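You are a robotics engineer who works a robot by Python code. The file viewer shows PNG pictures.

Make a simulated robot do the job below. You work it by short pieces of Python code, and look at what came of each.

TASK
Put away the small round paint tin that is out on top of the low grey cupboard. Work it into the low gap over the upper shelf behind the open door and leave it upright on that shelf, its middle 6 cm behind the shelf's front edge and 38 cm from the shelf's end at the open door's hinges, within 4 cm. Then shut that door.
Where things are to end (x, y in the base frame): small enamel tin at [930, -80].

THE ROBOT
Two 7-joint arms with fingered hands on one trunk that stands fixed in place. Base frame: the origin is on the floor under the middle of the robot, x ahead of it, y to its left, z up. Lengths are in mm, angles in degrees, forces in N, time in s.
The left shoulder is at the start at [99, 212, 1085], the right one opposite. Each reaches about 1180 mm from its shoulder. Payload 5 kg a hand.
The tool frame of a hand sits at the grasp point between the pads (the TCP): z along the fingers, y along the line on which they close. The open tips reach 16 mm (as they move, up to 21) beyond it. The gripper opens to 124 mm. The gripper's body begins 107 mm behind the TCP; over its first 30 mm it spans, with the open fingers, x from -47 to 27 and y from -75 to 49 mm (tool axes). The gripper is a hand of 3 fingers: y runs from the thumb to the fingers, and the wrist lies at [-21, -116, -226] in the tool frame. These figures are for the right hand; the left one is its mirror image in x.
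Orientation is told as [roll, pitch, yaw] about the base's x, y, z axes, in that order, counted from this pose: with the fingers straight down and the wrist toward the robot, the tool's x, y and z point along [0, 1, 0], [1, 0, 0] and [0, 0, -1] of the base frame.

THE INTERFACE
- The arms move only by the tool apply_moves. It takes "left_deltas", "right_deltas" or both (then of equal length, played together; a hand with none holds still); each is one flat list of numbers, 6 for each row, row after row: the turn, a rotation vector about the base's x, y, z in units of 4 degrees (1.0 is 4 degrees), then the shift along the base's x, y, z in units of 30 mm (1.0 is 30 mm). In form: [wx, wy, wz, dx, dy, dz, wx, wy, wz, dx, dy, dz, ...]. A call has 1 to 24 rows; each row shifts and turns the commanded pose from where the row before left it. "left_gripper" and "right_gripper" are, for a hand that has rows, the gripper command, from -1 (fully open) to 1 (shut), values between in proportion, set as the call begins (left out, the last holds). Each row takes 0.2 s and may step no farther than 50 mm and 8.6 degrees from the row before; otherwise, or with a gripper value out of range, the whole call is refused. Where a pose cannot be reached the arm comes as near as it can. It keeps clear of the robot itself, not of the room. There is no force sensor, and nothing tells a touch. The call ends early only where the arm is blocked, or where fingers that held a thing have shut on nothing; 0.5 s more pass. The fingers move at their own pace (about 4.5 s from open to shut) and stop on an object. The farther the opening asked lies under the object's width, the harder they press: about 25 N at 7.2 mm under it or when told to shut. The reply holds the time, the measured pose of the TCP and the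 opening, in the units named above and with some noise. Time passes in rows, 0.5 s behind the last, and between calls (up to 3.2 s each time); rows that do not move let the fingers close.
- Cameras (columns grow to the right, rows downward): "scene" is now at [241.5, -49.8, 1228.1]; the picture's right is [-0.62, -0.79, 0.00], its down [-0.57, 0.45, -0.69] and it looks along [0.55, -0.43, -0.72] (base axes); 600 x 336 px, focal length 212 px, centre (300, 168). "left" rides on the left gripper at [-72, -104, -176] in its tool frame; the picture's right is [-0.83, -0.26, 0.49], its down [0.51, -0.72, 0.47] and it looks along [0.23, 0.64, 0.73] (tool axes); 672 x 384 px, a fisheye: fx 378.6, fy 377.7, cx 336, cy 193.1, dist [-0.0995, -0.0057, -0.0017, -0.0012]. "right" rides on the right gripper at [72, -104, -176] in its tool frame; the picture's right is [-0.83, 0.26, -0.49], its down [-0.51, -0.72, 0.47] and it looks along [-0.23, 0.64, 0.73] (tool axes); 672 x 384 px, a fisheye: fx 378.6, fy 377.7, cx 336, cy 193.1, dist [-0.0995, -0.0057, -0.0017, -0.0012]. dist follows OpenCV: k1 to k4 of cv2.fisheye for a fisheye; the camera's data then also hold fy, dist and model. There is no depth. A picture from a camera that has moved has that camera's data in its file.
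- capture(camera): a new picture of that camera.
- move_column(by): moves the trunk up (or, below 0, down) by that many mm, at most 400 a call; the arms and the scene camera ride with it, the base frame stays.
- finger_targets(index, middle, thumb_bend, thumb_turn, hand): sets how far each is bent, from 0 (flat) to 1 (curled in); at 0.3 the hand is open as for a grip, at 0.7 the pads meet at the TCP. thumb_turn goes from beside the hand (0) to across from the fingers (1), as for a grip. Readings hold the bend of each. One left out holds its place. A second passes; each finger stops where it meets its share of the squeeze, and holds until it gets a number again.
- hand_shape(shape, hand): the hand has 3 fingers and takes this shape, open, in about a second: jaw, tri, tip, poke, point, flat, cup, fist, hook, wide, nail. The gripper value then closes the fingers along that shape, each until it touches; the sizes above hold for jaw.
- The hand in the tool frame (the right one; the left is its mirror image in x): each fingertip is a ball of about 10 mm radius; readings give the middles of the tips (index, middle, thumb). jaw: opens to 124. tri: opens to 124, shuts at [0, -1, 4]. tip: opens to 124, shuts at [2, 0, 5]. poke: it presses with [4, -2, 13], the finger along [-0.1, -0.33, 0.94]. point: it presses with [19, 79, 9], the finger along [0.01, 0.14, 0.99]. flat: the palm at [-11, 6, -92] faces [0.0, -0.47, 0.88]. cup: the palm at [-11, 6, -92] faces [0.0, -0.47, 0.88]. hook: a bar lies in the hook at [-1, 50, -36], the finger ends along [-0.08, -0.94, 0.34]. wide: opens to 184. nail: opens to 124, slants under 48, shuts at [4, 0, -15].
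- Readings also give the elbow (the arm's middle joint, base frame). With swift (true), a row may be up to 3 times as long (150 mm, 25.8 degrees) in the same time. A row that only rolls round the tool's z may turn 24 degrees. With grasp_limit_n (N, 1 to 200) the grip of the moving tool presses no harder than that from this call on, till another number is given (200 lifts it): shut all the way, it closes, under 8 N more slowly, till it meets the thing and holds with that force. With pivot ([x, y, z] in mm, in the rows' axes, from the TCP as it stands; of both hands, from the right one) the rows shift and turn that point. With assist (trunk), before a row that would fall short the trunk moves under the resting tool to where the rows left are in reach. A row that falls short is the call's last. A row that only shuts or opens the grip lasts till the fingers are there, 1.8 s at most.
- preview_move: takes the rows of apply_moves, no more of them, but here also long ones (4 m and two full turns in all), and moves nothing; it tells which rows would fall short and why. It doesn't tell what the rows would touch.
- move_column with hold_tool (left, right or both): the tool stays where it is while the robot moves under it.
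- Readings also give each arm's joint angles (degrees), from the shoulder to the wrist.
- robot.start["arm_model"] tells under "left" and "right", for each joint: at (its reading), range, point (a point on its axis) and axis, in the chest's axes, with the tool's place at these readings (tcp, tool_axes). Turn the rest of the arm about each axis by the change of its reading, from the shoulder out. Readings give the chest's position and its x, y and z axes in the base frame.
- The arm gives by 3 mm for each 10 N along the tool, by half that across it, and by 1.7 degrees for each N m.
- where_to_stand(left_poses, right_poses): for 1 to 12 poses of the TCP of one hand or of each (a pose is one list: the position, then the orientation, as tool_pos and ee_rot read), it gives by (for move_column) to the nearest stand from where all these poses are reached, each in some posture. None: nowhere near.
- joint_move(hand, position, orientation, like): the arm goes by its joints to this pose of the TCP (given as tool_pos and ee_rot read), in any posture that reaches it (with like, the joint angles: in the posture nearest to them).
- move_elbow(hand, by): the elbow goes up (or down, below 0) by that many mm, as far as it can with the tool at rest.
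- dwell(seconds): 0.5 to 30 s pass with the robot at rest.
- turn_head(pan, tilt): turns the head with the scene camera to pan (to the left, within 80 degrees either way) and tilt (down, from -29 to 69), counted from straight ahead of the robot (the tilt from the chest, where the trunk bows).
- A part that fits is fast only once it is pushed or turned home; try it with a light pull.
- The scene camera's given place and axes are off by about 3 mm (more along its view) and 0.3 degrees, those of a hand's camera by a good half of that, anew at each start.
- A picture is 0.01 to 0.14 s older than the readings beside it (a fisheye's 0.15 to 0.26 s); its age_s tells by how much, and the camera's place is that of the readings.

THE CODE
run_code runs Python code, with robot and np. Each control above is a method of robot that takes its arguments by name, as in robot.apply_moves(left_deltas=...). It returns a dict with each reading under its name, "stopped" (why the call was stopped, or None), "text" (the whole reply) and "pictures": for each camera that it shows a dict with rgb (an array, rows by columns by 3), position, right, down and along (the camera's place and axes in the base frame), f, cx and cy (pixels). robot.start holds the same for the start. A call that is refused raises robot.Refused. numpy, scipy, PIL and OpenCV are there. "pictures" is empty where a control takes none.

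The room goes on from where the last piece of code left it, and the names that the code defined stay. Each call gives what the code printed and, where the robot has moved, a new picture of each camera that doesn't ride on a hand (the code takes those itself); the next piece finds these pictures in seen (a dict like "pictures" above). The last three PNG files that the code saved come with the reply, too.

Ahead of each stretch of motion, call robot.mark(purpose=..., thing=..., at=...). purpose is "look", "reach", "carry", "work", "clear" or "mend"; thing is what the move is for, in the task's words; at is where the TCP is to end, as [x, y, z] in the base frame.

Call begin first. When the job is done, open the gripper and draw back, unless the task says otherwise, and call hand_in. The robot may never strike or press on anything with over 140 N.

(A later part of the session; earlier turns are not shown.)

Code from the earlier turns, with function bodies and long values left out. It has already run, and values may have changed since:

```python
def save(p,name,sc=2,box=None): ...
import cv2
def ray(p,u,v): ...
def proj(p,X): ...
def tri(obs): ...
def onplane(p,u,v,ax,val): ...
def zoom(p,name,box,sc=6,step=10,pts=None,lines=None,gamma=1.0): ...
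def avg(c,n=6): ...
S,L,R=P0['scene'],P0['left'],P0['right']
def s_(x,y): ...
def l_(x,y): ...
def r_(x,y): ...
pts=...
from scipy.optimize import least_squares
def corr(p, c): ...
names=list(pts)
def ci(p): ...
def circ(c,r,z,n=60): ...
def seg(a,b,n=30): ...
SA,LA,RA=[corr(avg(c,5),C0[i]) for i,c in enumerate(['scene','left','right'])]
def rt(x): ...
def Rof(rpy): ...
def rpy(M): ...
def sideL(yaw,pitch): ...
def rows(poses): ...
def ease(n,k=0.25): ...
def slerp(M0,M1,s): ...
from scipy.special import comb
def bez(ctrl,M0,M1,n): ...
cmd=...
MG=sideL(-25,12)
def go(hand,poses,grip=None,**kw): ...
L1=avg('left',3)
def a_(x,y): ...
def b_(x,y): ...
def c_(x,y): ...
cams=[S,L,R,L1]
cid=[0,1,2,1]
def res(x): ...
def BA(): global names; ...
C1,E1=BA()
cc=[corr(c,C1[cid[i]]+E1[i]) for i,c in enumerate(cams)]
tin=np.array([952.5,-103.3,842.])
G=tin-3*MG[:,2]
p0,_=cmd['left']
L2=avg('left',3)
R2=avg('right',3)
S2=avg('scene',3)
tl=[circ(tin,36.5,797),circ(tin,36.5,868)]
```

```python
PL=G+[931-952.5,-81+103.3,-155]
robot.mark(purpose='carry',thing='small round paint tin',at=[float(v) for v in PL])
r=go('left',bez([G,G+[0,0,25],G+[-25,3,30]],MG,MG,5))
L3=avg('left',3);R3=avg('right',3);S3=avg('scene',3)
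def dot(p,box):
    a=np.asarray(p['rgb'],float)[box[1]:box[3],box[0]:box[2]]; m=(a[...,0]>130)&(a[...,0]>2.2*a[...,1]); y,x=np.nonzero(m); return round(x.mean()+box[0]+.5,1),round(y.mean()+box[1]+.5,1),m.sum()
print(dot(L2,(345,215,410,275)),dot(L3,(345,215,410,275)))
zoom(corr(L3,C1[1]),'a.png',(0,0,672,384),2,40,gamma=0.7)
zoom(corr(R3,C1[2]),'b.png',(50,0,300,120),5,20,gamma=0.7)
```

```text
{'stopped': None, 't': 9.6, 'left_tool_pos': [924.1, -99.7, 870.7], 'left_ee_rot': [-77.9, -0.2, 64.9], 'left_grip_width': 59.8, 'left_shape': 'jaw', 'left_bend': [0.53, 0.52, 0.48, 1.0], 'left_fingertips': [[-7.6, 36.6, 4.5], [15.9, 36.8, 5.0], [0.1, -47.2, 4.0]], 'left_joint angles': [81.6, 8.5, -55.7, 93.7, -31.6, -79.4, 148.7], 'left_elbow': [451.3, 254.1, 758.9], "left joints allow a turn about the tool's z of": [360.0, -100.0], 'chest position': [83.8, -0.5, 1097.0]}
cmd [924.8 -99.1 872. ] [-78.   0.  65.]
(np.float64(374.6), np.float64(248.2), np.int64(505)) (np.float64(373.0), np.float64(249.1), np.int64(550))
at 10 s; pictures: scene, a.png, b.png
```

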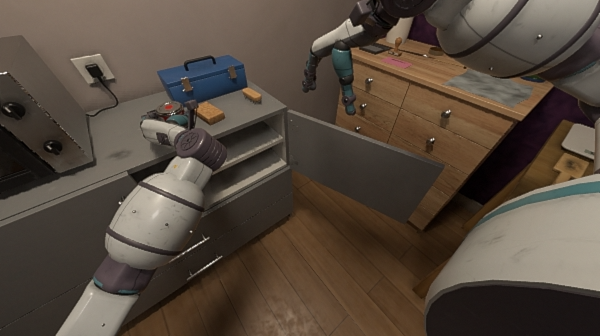

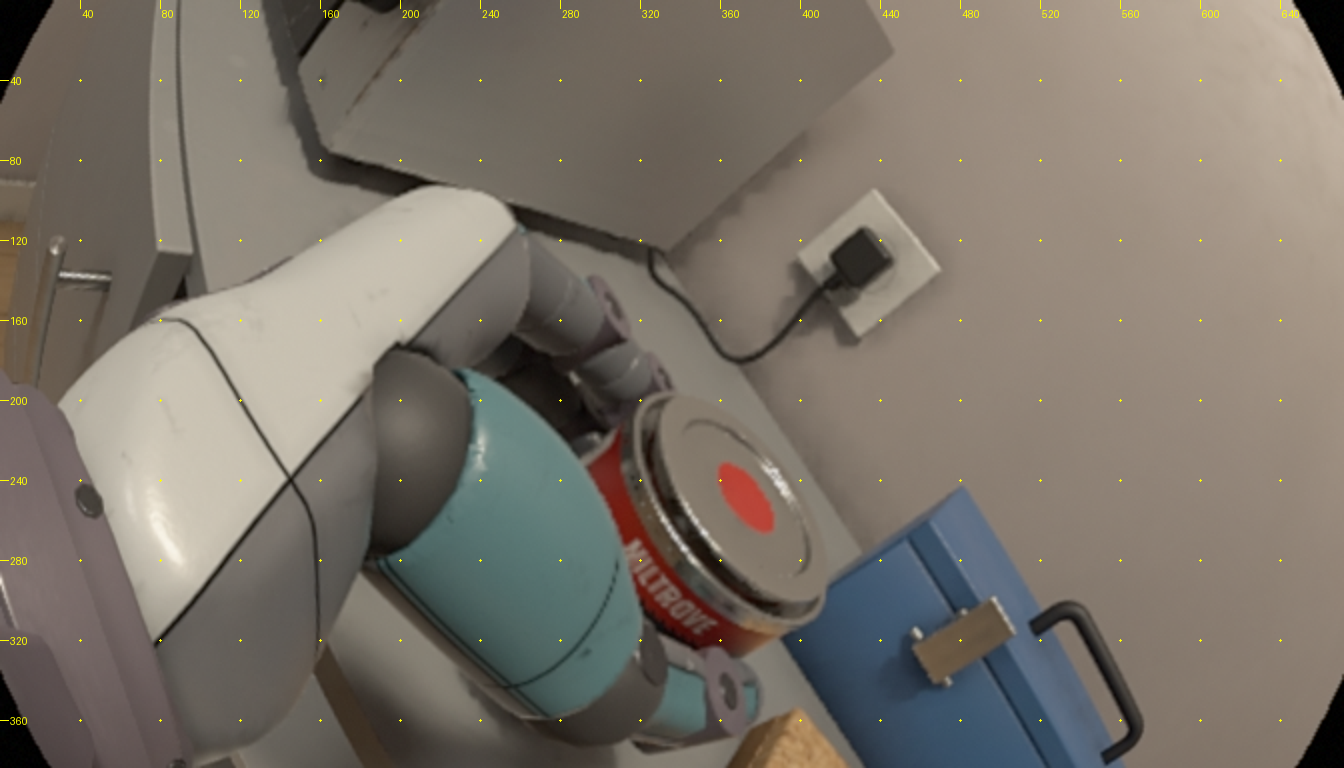

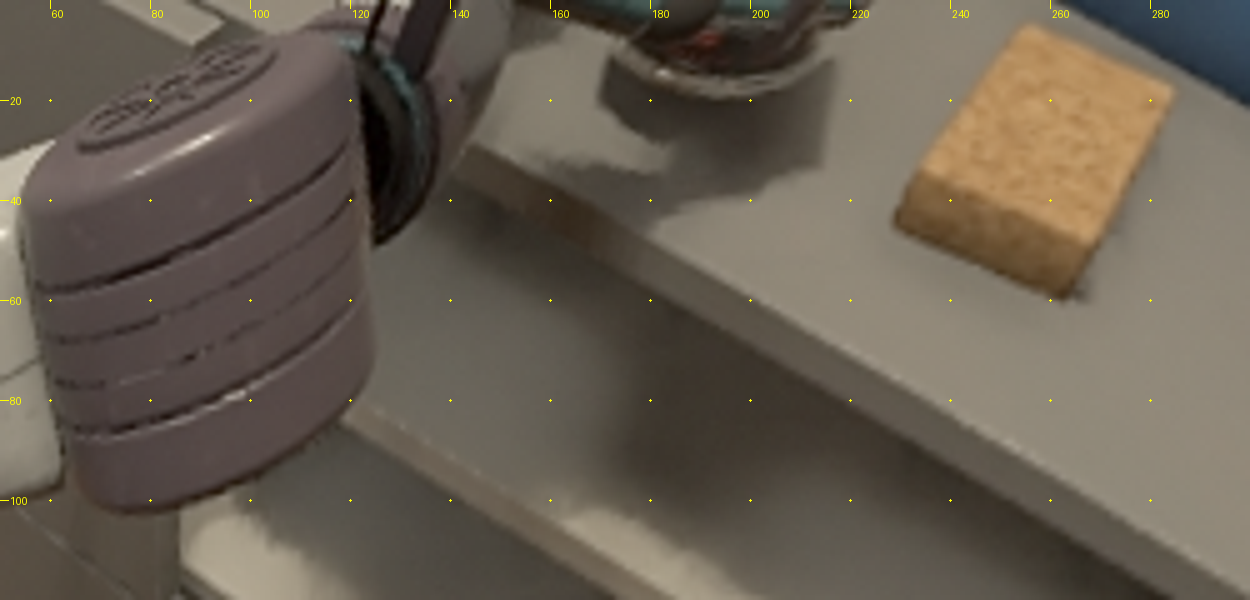

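```python
p0,_=cmd['left']
PM=np.array([800,PL[1],PL[2]+19])
path=bez([p0,[800,-92,878],[755,-88,885],[765,-84,790],[755,PL[1],PM[2]],PM],MG,MG,16)
for p,_ in path: print(p.round(0),'tin back x',round(p[0]+40),'bottom',round(p[2]-47),'top',round(p[2]+30))
print(robot.preview_move(left_deltas=rows(path))['text'])
```

```text
[925. -99. 872.] tin back x 965 bottom 825 top 902
[920. -99. 872.] tin back x 960 bottom 825 top 902
[907. -98. 873.] tin back x 947 bottom 826 top 903
[888. -97. 874.] tin back x 928 bottom 827 top 904
[865. -95. 874.] tin back x 905 bottom 827 top 904
[841. -94. 873.] tin back x 881 bottom 826 top 903
[818. -92. 869.] tin back x 858 bottom 822 top 899
[797. -90. 860.] tin back x 837 bottom 813 top 890
[781. -88. 842.] tin back x 821 bottom 795 top 872
[772. -86. 821.] tin back x 812 bottom 774 top 851
[768. -85. 798.] tin back x 808 bottom 751 top 828
[767. -83. 774.] tin back x 807 bottom 727 top 804
[768. -82. 751.] tin back x 808 bottom 704 top 781
[774. -81. 729.] tin back x 814 bottom 682 top 759
[784. -80. 712.] tin back x 824 bottom 665 top 742
[795. -80. 706.] tin back x 835 bottom 659 top 736
[800. -80. 706.] tin back x 840 bottom 659 top 736
every row is in reach
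left fingertips at the last pose, as now bent (base frame): [[821.0, -50.0, 712.0], [817.0, -47.0, 689.0], [784.0, -124.0, 705.0]]
at 10 s; pictures: scene
```

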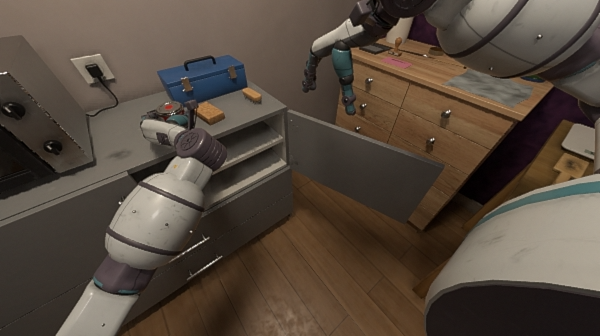

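```python
robot.mark(purpose='carry',thing='small round paint tin',at=[float(v) for v in PL])
r=go('left',path)
L4=avg('left',3);R4=avg('right',3);S4=avg('scene',3)
lines=[seg([858,74,797],[859,-477,797],80),seg([858,74,779],[859,-462,779],80),seg([873,74,642],[874,-462,642],80),seg([873,74,624],[874,-462,624],80)]
zoom(corr(L4,C1[1]),'a.png',(0,0,672,384),2,40,gamma=0.7,lines=lines)
zoom(corr(R4,C1[2]),'b.png',(0,0,340,220),4,20,gamma=0.7,lines=lines)
zoom(corr(S4,C1[0]),'c.png',(110,120,310,300),6,20,gamma=0.7,lines=lines)
```

```text
{'stopped': None, 't': 13.1, 'left_tool_pos': [800.0, -80.6, 704.7], 'left_ee_rot': [-78.0, -0.2, 64.9], 'left_grip_width': 60.2, 'left_shape': 'jaw', 'left_bend': [0.53, 0.52, 0.48, 1.0], 'left_fingertips': [[-7.6, 36.6, 4.5], [15.9, 36.8, 5.0], [0.1, -47.2, 4.0]], 'left_joint angles': [64.2, 13.9, -61.1, 100.3, -46.3, -78.4, 159.0], 'left_elbow': [335.8, 295.0, 675.4], "left joints allow a turn about the tool's z of": [360.0, -110.0], 'chest position': [83.5, -0.5, 1097.8]}
cmd [800.  -79.8 706. ] [-78.   0.  65.]
at 13 s; pictures: scene, a.png, b.png, c.png
```

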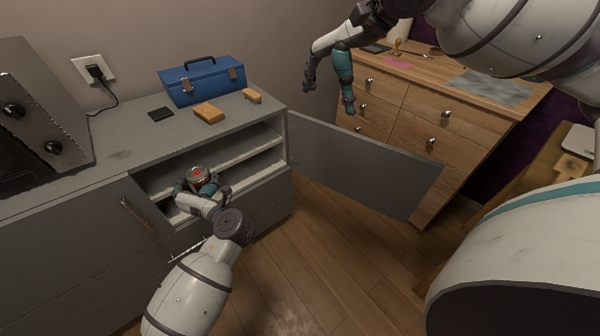

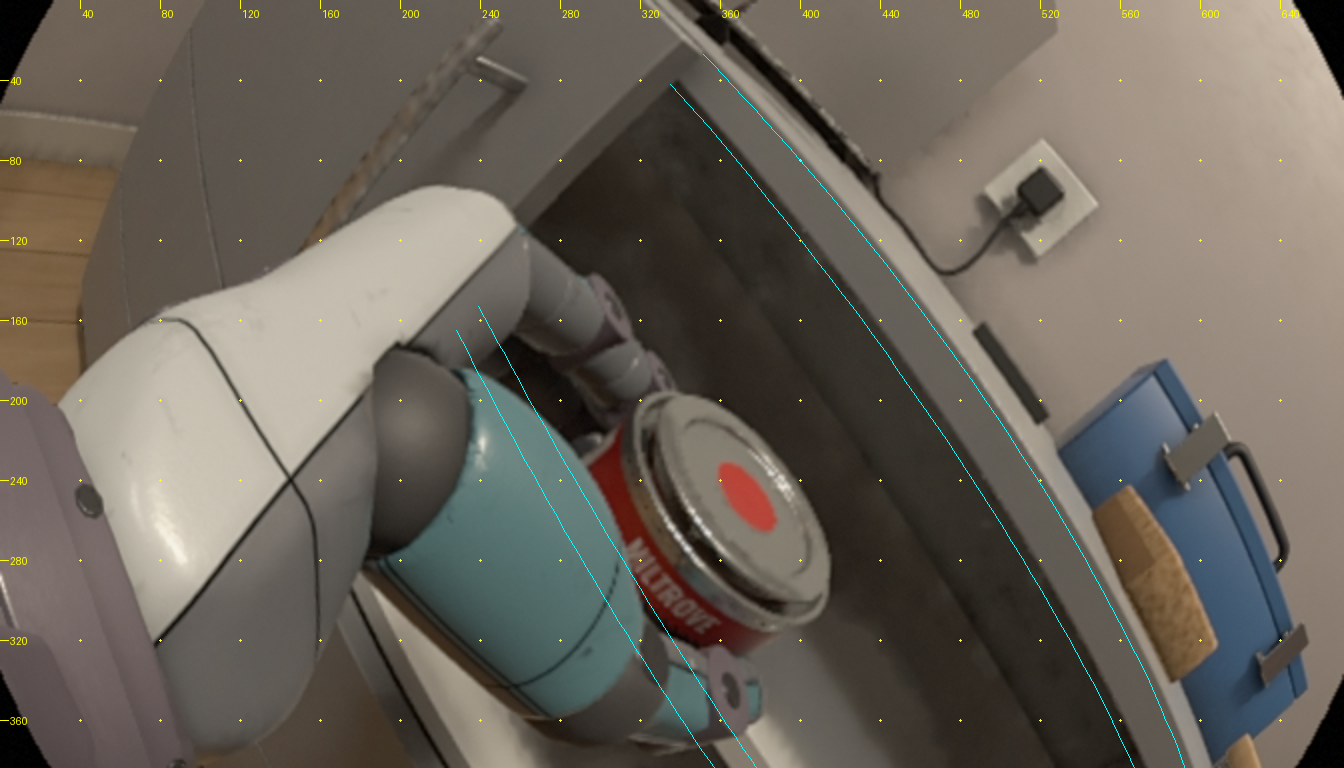

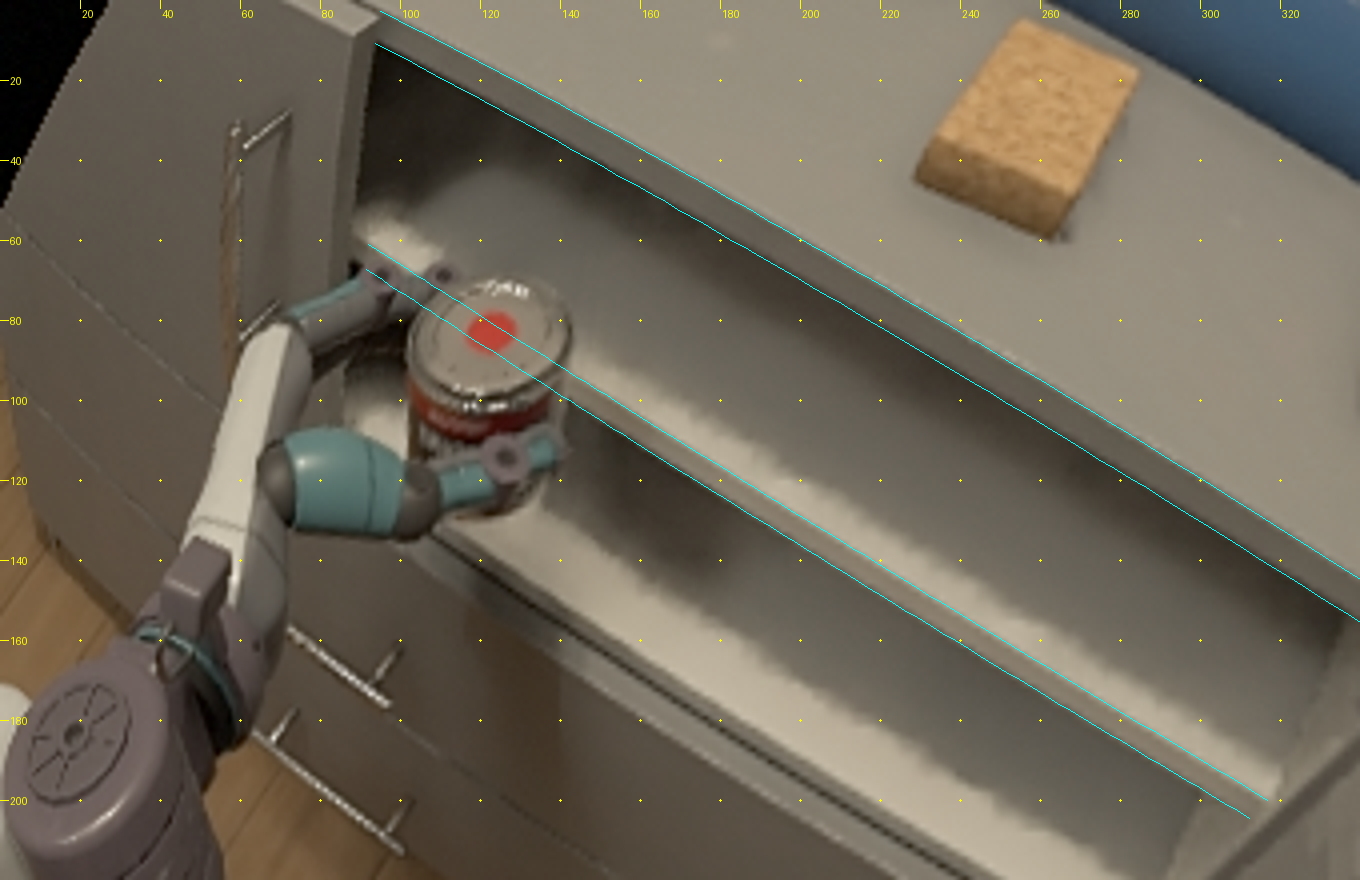

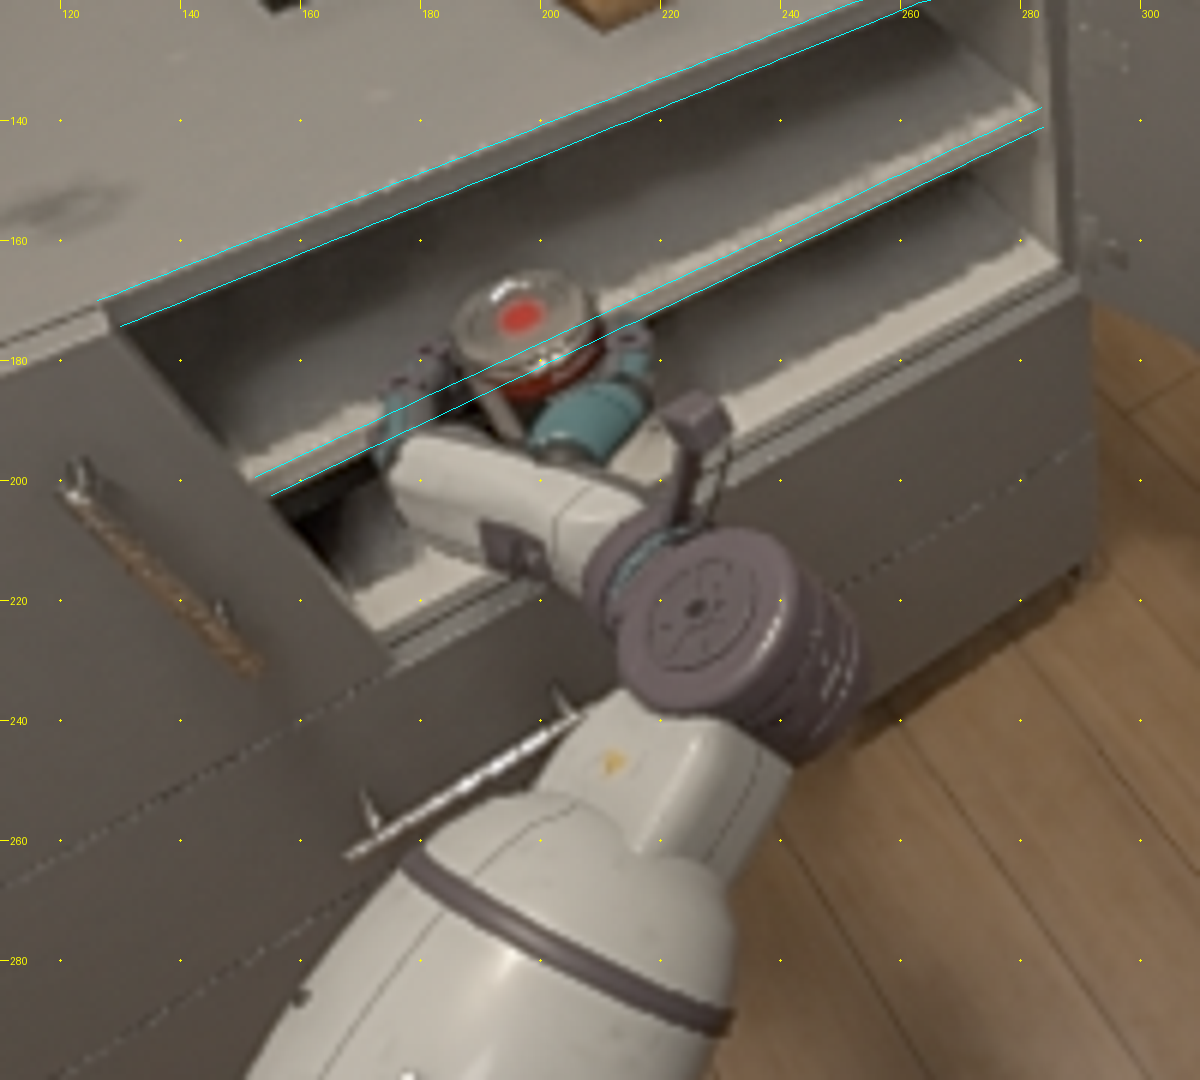

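```python
def lidn(p,box):
    a=np.asarray(p['rgb'],float)[box[1]:box[3],box[0]:box[2]]
    q=cv2.resize((a[...,0]-a[...,1]).astype(np.float32),None,fx=8,fy=8,interpolation=cv2.INTER_CUBIC)
    th=(np.percentile(q,96)+np.median(q))/2
    cs,_=cv2.findContours((q>th).astype(np.uint8),cv2.RETR_EXTERNAL,cv2.CHAIN_APPROX_NONE); c=max(cs,key=cv2.contourArea)[::6,0,:]
    uv=(c+.5)/8+box[:2]; D=np.array([ray(p,u,v)[1] for u,v in uv]); o=p['position']; d0=D.mean(0); d0/=np.linalg.norm(d0)
    def f(x):
        n=np.array([x[0],x[1],1]); C=x[2:5]; X=o+D*(((C-o)@n)/(D@n))[:,None]
        return np.r_[np.linalg.norm(X-C,axis=1)/x[5]*11-11,(np.linalg.norm(C-o)-206)]
    s=least_squares(f,np.r_[0,0,o+206*d0,11]); return np.degrees(s.x[:2]).round(1),s.x[2:].round(1)
for p in (L2,L3,L4): print(lidn(corr(p,C1[1]),(350,220,400,275)))
L4c=corr(L4,C1[1])
zoom(L4c,'a.png',(330,340,420,384),12,5,gamma=0.7,lines=lines)
print(tri([(L4c,*dot(L4,(345,215,410,275))[:2]),(corr(R4,C1[2]),491/4,331/4),(corr(S4,C1[0]),110+519/6,120+317/6)]))
```

```text
(array([-0. , -0.3]), array([ 954.4, -102.8,  870.7,   11.3]))
(array([-1.7, -0.1]), array([929.7, -98.5, 898.5,  11.3]))
(array([-1.5,  1.1]), array([805.3, -78.7, 733. ,  11.4]))
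(array([796.8, -79.9, 735.4]), [[-1.6, 1.0], [-0.1, -1.1], [0.4, -0.0]])
at 13 s; pictures: a.png
```

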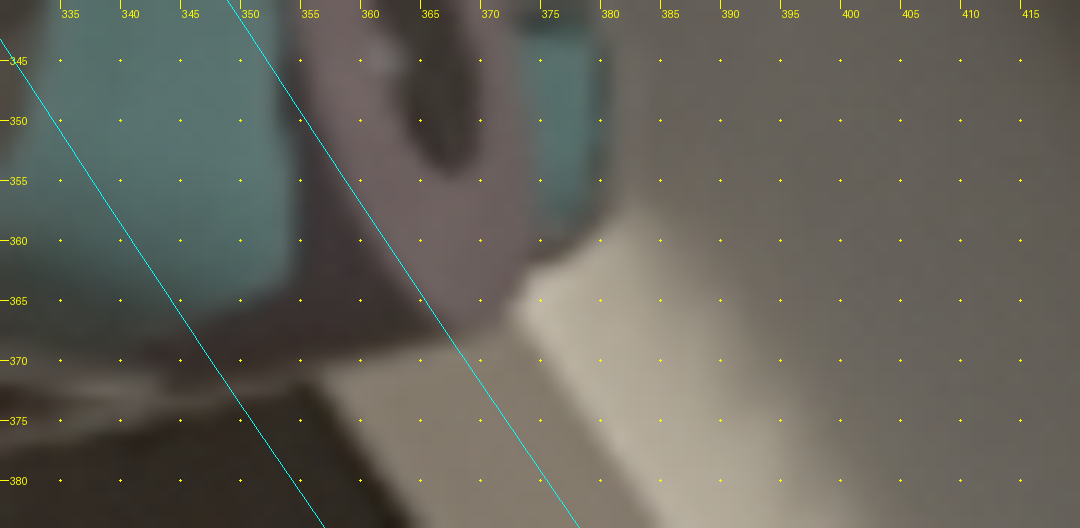

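```python
def edge_obs(p,x,z,ys,sign,span=7):
    g=np.asarray(p['rgb'],float).mean(2).astype(np.float32); out=[]
    from scipy.ndimage import map_coordinates
    for y in ys:
        a=proj(p,[x,y,z])[0]; t=proj(p,[x,y+1,z])[0]-a; t/=np.linalg.norm(t); n=np.array([-t[1],t[0]])
        if (proj(p,[x,y,z+1])[0]-a)@n<0: n=-n
        ss=np.arange(-span,span,.1); q=a+ss[:,None]*n
        if q[:,1].max()>g.shape[0]-1 or q[:,1].min()<1: continue
        v=np.mean([map_coordinates(g,[q[:,1]+k*t[1]-.5,q[:,0]+k*t[0]-.5],order=3,mode='nearest') for k in(-2,-1,0,1,2)],0)
        i=np.argmax(sign*np.gradient(v)); o,d=ray(p,*q[i]); out.append((o[[0,2]],d[[0,2]]/np.linalg.norm(d[[0,2]])))
    return out
def inter(obs):
    A=np.zeros((2,2));b=np.zeros(2)
    for o,d in obs: M=np.eye(2)-np.outer(d,d);A+=M;b+=M@o
    return np.linalg.solve(A,b).round(1)
R4c=corr(R4,C1[2]+E1[2]);S4c=corr(S4,C1[0])
print(onplane(L4c,379,375.5,0,872))
ys=np.arange(-250,0,15.)
for nm,x,z,sg in[('shelf top',872,645,1),('shelf bottom',872,627,1),('top',858,797,1)]:
    o1=edge_obs(cc[2],x,z,ys,sg,3)+edge_obs(cc[1],x,z,ys,sg,3)
    yy=ys if nm=='top' else [y for y in np.arange(-250,-100,1.) if 374<proj(L4c,[x,y,z])[0][1]<380]
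    o2=edge_obs(L4c,x,z,yy,sg,6)
    print(nm,len(o1),len(o2),inter(o1+o2*4))
```

```text
[ 872.  -159.6  648.2]
shelf top 34 6 [865.2 652.8]
shelf bottom 34 6 [865.5 636.2]
top 34 17 [855.6 799.7]
at 13 s; pictures: none, as the robot has not moved
```

```python
MP=sideL(-25,13.5); PL=np.array([926.,-79.5,693.])
p0,_=cmd['left']
robot.mark(purpose='carry',thing='small round paint tin',at=[float(v) for v in PL])
P=[p0]+[np.array([x,-79.5,z]) for x,z in[(805,708),(818,710),(837,710),(858,710),(879,710),(898,709),(913,707),(922,703),(925.5,699),(926,696),(926,694),(926,693)]]
path=[(p,slerp(MG,MP,min(1,i/7))) for i,p in enumerate(P)]
r=go('left',path)
L5=avg('left',3);R5=avg('right',3);S5=avg('scene',3)
print(dot(L4,(345,215,410,275)),dot(L5,(345,215,410,275)),lidn(corr(L5,C1[1]),(350,220,400,275)))
tl=[circ([929,-80],36.5,650),circ([929,-80],36.5,720)]
zoom(corr(L5,C1[1]),'a.png',(0,0,672,384),2,40,gamma=0.7,lines=tl)
zoom(corr(R5,C1[2]),'b.png',(80,20,260,150),7,20,gamma=0.6,lines=tl)
zoom(corr(S5,C1[0]),'c.png',(140,120,260,220),9,20,gamma=0.6,lines=tl)
```

```text
{'stopped': None, 't': 15.7, 'left_tool_pos': [928.0, -79.9, 691.8], 'left_ee_rot': [-76.5, -0.2, 64.8], 'left_grip_width': 59.3, 'left_shape': 'jaw', 'left_bend': [0.53, 0.52, 0.5, 1.0], 'left_fingertips': [[-6.9, 36.0, 5.7], [15.9, 36.8, 5.0], [-1.0, -47.3, 3.4]], 'left_joint angles': [72.7, 9.0, -58.0, 81.9, -41.3, -68.4, 161.4], 'left_elbow': [396.5, 255.8, 712.6], "left joints allow a turn about the tool's z of": [360.0, -110.0], 'chest position': [83.6, -0.5, 1097.8]}
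cmd [926.  -79.5 693. ] [-76.5  -0.   65. ]
code12:7: RuntimeWarning: Mean of empty slice.
  a=np.asarray(p['rgb'],float)[box[1]:box[3],box[0]:box[2]]; m=(a[...,0]>130)&(a[...,0]>2.2*a[...,1]); y,x=np.nonzero(m); return round(x.mean()+box[0]+.5,1),round(y.mean()+box[1]+.5,1),m.sum()
numpy/_core/_methods.py:144: RuntimeWarning: invalid value encountered in scalar divide
  ret = ret.dtype.type(ret / rcount)
(np.float64(373.6), np.float64(248.7), np.int64(531)) (np.float64(nan), np.float64(nan), np.int64(0)) (array([1. , 0.3]), array([931.1, -79.1, 719.4,  11.2]))
at 16 s; pictures: scene, a.png, b.png, c.png
```

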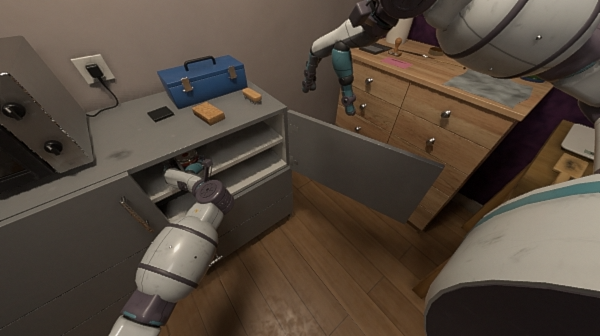

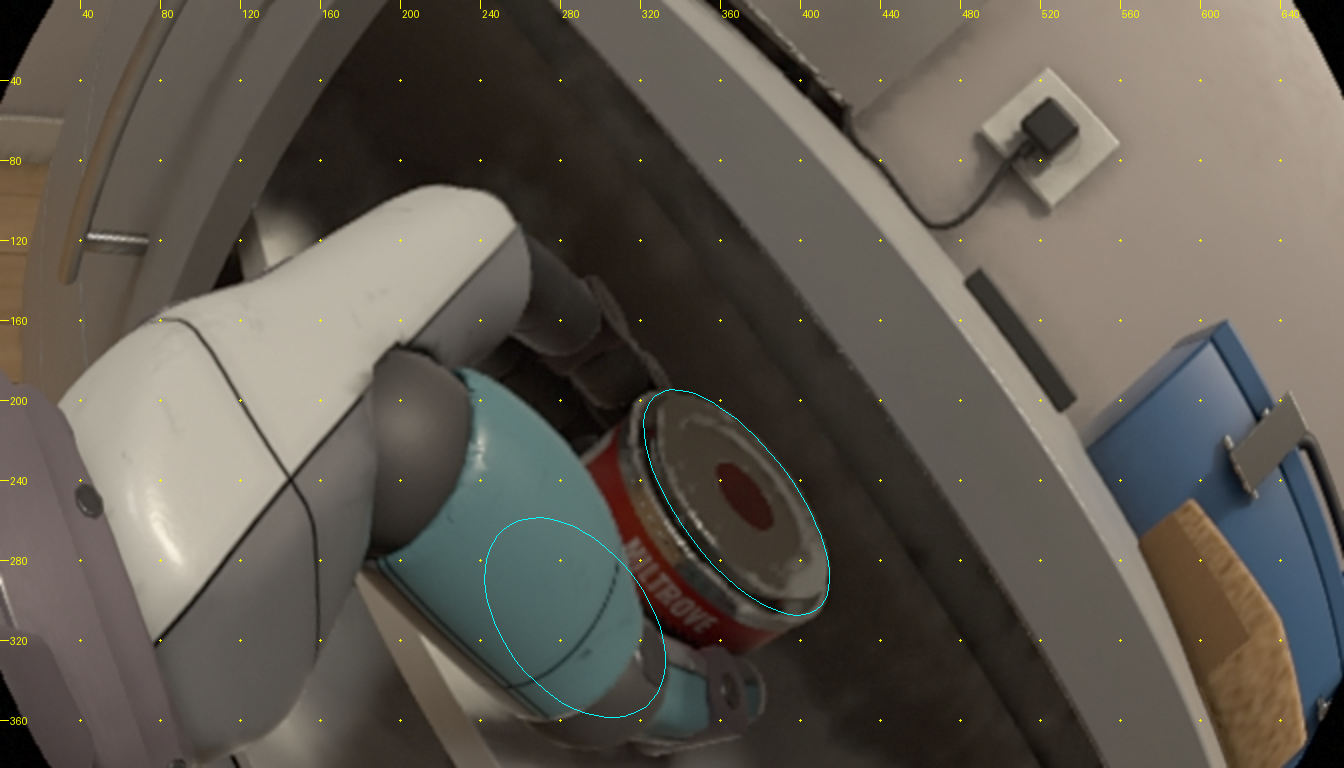

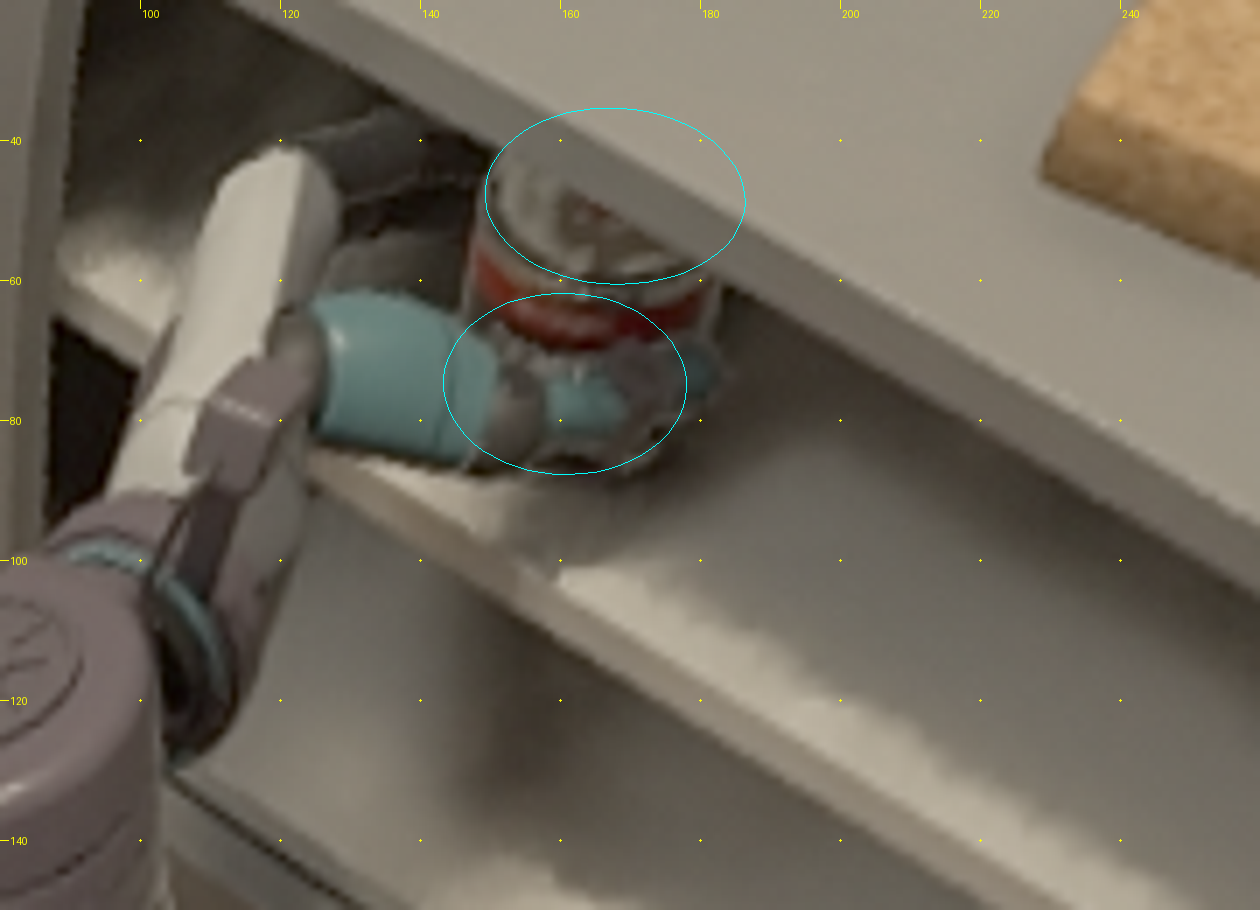

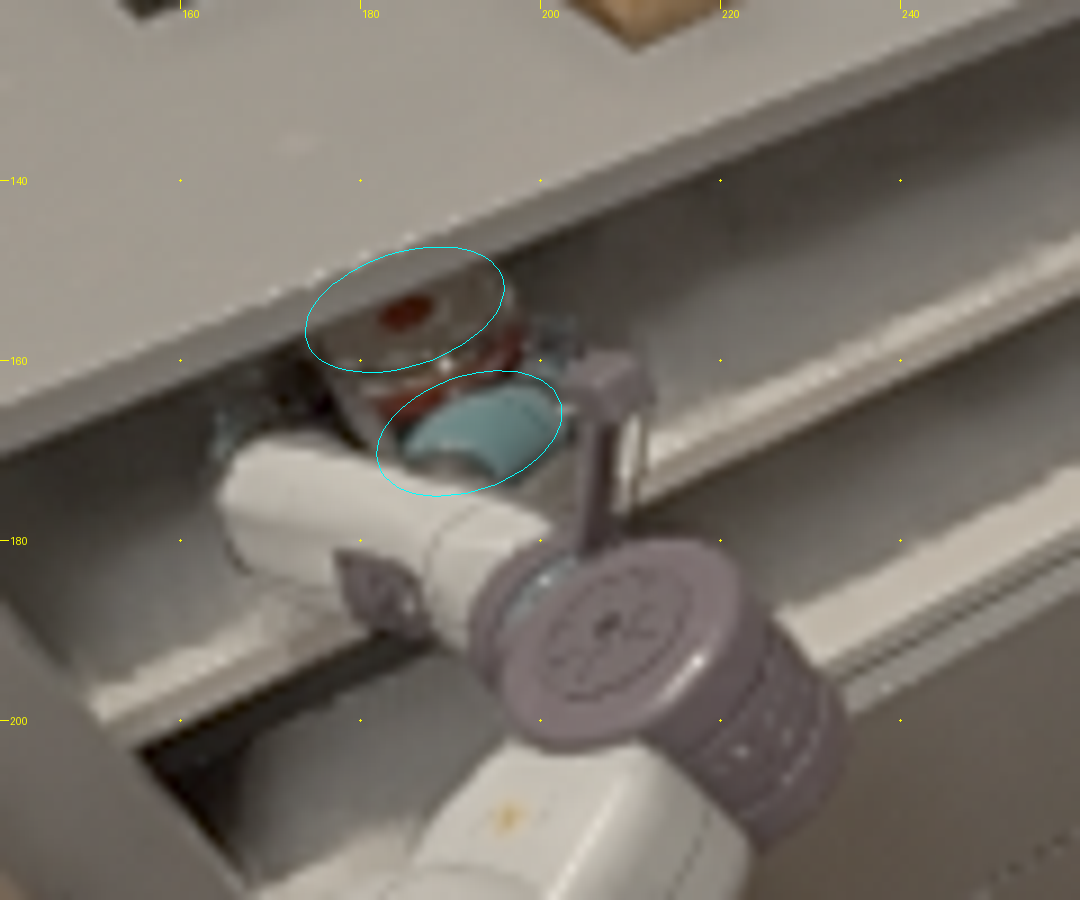

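```python
L5c=corr(L5,C1[1]);L1c=corr(L1,C1[1]);L2c=corr(L2,C1[1]);L3c=corr(L3,C1[1])
ln=[seg([857,74,799],[857,-477,799],120),seg([857,74,781],[857,-462,781],120),seg([868,74,650],[868,-462,650],120),seg([868,74,632],[868,-462,632],120)]
ims=[]
for i,p in enumerate([L1c,L2c,L5c]):
    zoom(p,f't{i}.png',(140,270,290,384),5,10,gamma=0.6,lines=ln)
def yy(p,x,z,v0,v1): return [y for y in np.arange(-250,100,4.) if v0<proj(p,[x,y,z])[0][1]<v1]
def zat(obs,x): return np.round([o[1]+d[1]*(x-o[0])/d[0] for o,d in obs],1), np.round(np.mean([d[1]/d[0] for o,d in obs]),2)
print('shelf L5',zat(edge_obs(L5c,868,650,yy(L5c,868,650,335,378),1,6),868))
print('shelf L4',zat(edge_obs(L4c,868,650,yy(L4c,868,650,370,380),1,6),868))
print('shelf L1',zat(edge_obs(L1c,868,650,yy(L1c,868,650,345,378),1,3),868))
print('shelf L0',zat(edge_obs(cc[1],868,650,np.arange(-150,0,15.),1,3),868))
print('shelf R0',zat(edge_obs(cc[2],868,650,np.arange(-150,0,15.),1,3),868))
print('top L5',zat(edge_obs(L5c,857,799,np.arange(-150,0,15.),1,9),857))
print('top L4',zat(edge_obs(L4c,857,799,np.arange(-150,0,15.),1,6),857))
print('top L0',zat(edge_obs(cc[1],857,799,np.arange(-150,0,15.),1,4),857))
print('top R0',zat(edge_obs(cc[2],857,799,np.arange(-150,0,15.),1,4),857))
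```

```text
shelf L5 (array([646.7, 646.4, 652. , 647.6, 647.5, 647.4, 647.4]), np.float64(-1.28))
shelf L4 (array([651.2, 651.1, 651.1]), np.float64(-0.65))
shelf L1 (array([646.5, 646.5, 646.3, 646.2, 646.2, 646.2, 646. , 646.2, 646. ]), np.float64(-1.7))
shelf L0 (array([650. , 650.3, 650. , 649.7, 650. , 650. , 650. , 649.7, 649.7,
       650. ]), np.float64(-1.53))
shelf R0 (array([648. , 646.9, 647.4, 646.9, 648. , 647.4, 647.4, 647.1, 647.6,
       648.5]), np.float64(-1.25))
top L5 (array([797.7, 797.6, 797.6, 797.5, 797.4, 797.4, 797.4, 797.3, 797.3,
       797.2]), np.float64(-0.07))
top L4 (array([799.7, 799.5, 799.5, 799.3, 799.2, 799.3, 799.3, 799.3, 799.3,
       799.2]), np.float64(-0.06))
top L0 (array([798.6, 798.6, 798.2, 798.4, 798.4, 798.4, 798.6, 798.4, 798.2,
       798. ]), np.float64(-1.12))
top R0 (array([797.4, 797.6, 798.2, 797.4, 797.8, 798. , 797.7, 797.9, 797.7,
       797.7]), np.float64(-0.91))
at 16 s; pictures: t0.png, t1.png, t2.png
```

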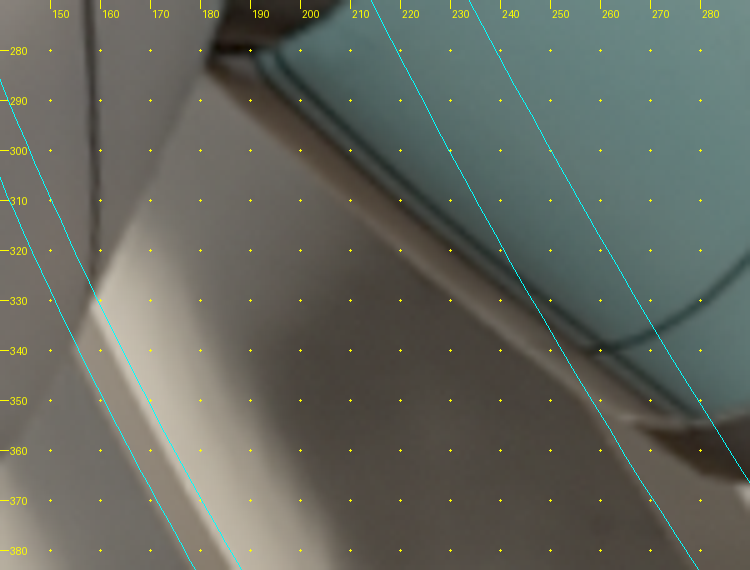

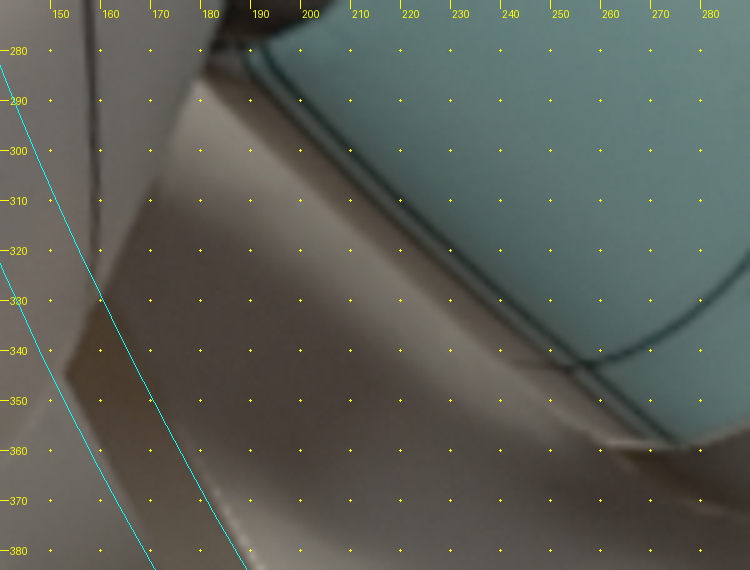

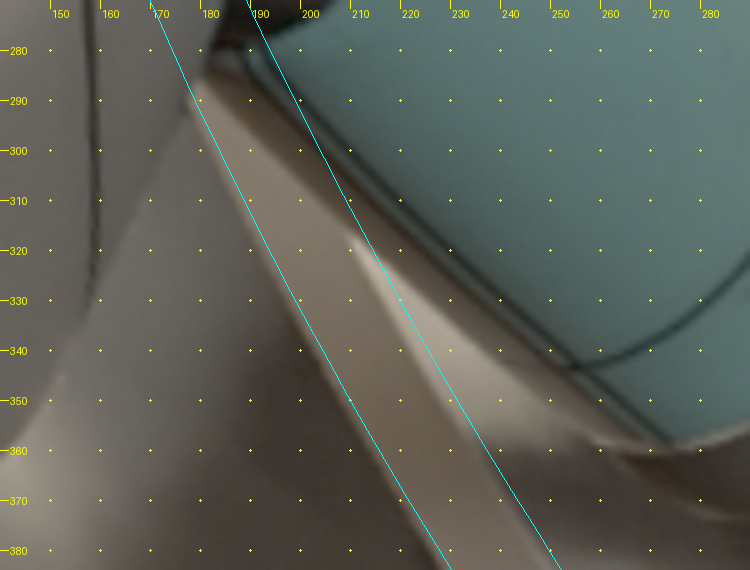

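```python
p0,_=cmd['left']
robot.mark(purpose='carry',thing='small round paint tin',at=[926.,-79.5,690.5])
r=go('left',[(p0,MP),(p0+[0,0,-1.5],MP),(p0+[0,0,-2.5],MP)])
L6=avg('left',3); print(lidn(corr(L6,C1[1]),(350,220,400,275)))
```

```text
{'stopped': None, 't': 16.3, 'left_tool_pos': [926.4, -80.5, 691.7], 'left_ee_rot': [-76.6, -0.2, 64.8], 'left_grip_width': 59.4, 'left_shape': 'jaw', 'left_bend': [0.53, 0.52, 0.49, 1.0], 'left_fingertips': [[-7.9, 36.4, 5.4], [15.9, 36.8, 5.0], [-0.1, -47.6, 4.6]], 'left_joint angles': [72.6, 9.0, -57.9, 81.8, -41.5, -68.3, 161.5], 'left_elbow': [397.8, 256.0, 711.0], "left joints allow a turn about the tool's z of": [360.0, -120.0], 'chest position': [83.3, -0.4, 1097.9]}
cmd [926.  -79.5 690.5] [-76.5   0.   65. ]
(array([-1. , -1.6]), array([930.4, -79.2, 719. ,  11. ]))
at 16 s; pictures: scene
```

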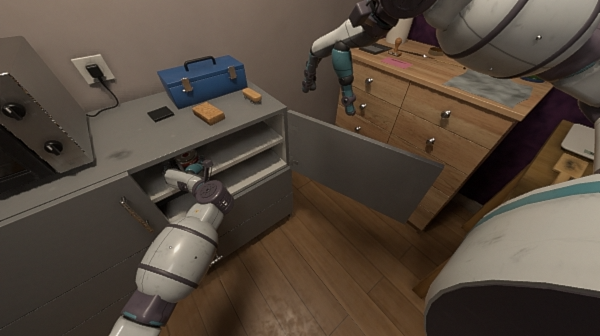

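```python
p0,_=cmd['left']
zh=MP[:,2].copy(); zh[2]=0; zh/=np.linalg.norm(zh)
LE=np.array([670.,170,860]); ME=sideL(-40,15)
first=[(p0-d*zh+[0,0,h],MP) for d,h in[(0,0),(6,1.5),(20,4),(40,7),(64,10),(90,12)]]
q=first[-1][0]
ctrl=np.array([q,q-70*zh+[-25,-12,8],[690,40,730],LE]); t=np.linspace(0,1,400)
B=sum(comb(3,i)*((1-t)**(3-i)*t**i)[:,None]*ctrl[i] for i in range(4)); Ls=np.r_[0,np.cumsum(np.linalg.norm(np.diff(B,axis=0),axis=1))]
v=np.array([28,32,35,36,36,36,36,35,30,21,8.]); ss=np.cumsum(v)/v.sum()
second=[(np.array([np.interp(u*Ls[-1],Ls,B[:,k]) for k in range(3)]),slerp(MP,ME,u*u*(3-2*u))) for u in ss]
pathL=first+second
for p,M in pathL: print(p.round(0),'finger outer',(p+M@[0,80,12]).round(0),(p+M@[0,91,-50]).round(0))
print(robot.preview_move(left_deltas=rows(pathL))['text'])
robot.mark(purpose='clear',thing='small round paint tin',at=[float(v) for v in LE])
r=go('left',[cmd['left']]*2,grip=-0.75)
L7=avg('left',3);R7=avg('right',3)
zoom(corr(L7,C1[1]),'a.png',(0,0,672,384),2,40,gamma=0.7,lines=tl)
zoom(corr(R7,C1[2]),'b.png',(80,20,260,150),7,20,gamma=0.6,lines=tl)
```

```text
[926. -80. 690.] finger outer [970. -12. 688.] [920.  24. 702.]
[921. -77. 692.] finger outer [965.  -9. 689.] [915.  26. 704.]
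[908. -71. 694.] finger outer [952.  -3. 692.] [902.  32. 706.]
[890. -63. 698.] finger outer [934.   5. 695.] [884.  40. 709.]
[868. -52. 700.] finger outer [912.  15. 698.] [862.  51. 712.]
[844. -41. 702.] finger outer [889.  26. 700.] [839.  62. 714.]
[817. -34. 706.] finger outer [862.  33. 703.] [812.  69. 717.]
[787. -22. 711.] finger outer [833.  45. 708.] [784.  82. 723.]
[758.  -3. 721.] finger outer [806.  62. 718.] [758. 100. 733.]
[733.  21. 735.] finger outer [783.  84. 732.] [737. 124. 747.]
[713.  47. 752.] finger outer [766. 108. 749.] [721. 149. 765.]
[698.  73. 773.] finger outer [754. 132. 770.] [711. 176. 785.]
[687. 101. 795.] finger outer [745. 157. 792.] [703. 202. 808.]
[679. 127. 818.] finger outer [738. 182. 815.] [698. 228. 831.]
[674. 149. 839.] finger outer [734. 203. 836.] [695. 250. 852.]
[671. 164. 854.] finger outer [731. 218. 851.] [692. 265. 867.]
[670. 170. 860.] finger outer [730. 224. 857.] [691. 271. 873.]
every row is in reach
left fingertips at the last pose, as now bent (base frame): [[699.0, 193.0, 866.0], [695.0, 198.0, 843.0], [643.0, 131.0, 858.0]]
{'stopped': None, 't': 18.2, 'left_tool_pos': [924.8, -79.3, 689.6], 'left_ee_rot': [-76.5, -0.1, 64.8], 'left_grip_width': 109.3, 'left_shape': 'jaw', 'left_bend': [0.35, 0.35, 0.35, 0.98], 'left_fingertips': [[-7.8, 64.2, 4.7], [15.6, 64.0, 5.3], [0.5, -64.9, 3.8]], 'left_joint angles': [72.5, 9.0, -57.9, 81.6, -41.5, -68.2, 161.6], 'left_elbow': [395.1, 255.4, 712.0], "left joints allow a turn about the tool's z of": [360.0, -120.0], 'chest position': [83.3, -0.4, 1097.9]}
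cmd [926.  -79.5 690.5] [-76.5   0.   65. ]
at 18 s; pictures: scene, a.png, b.png
```

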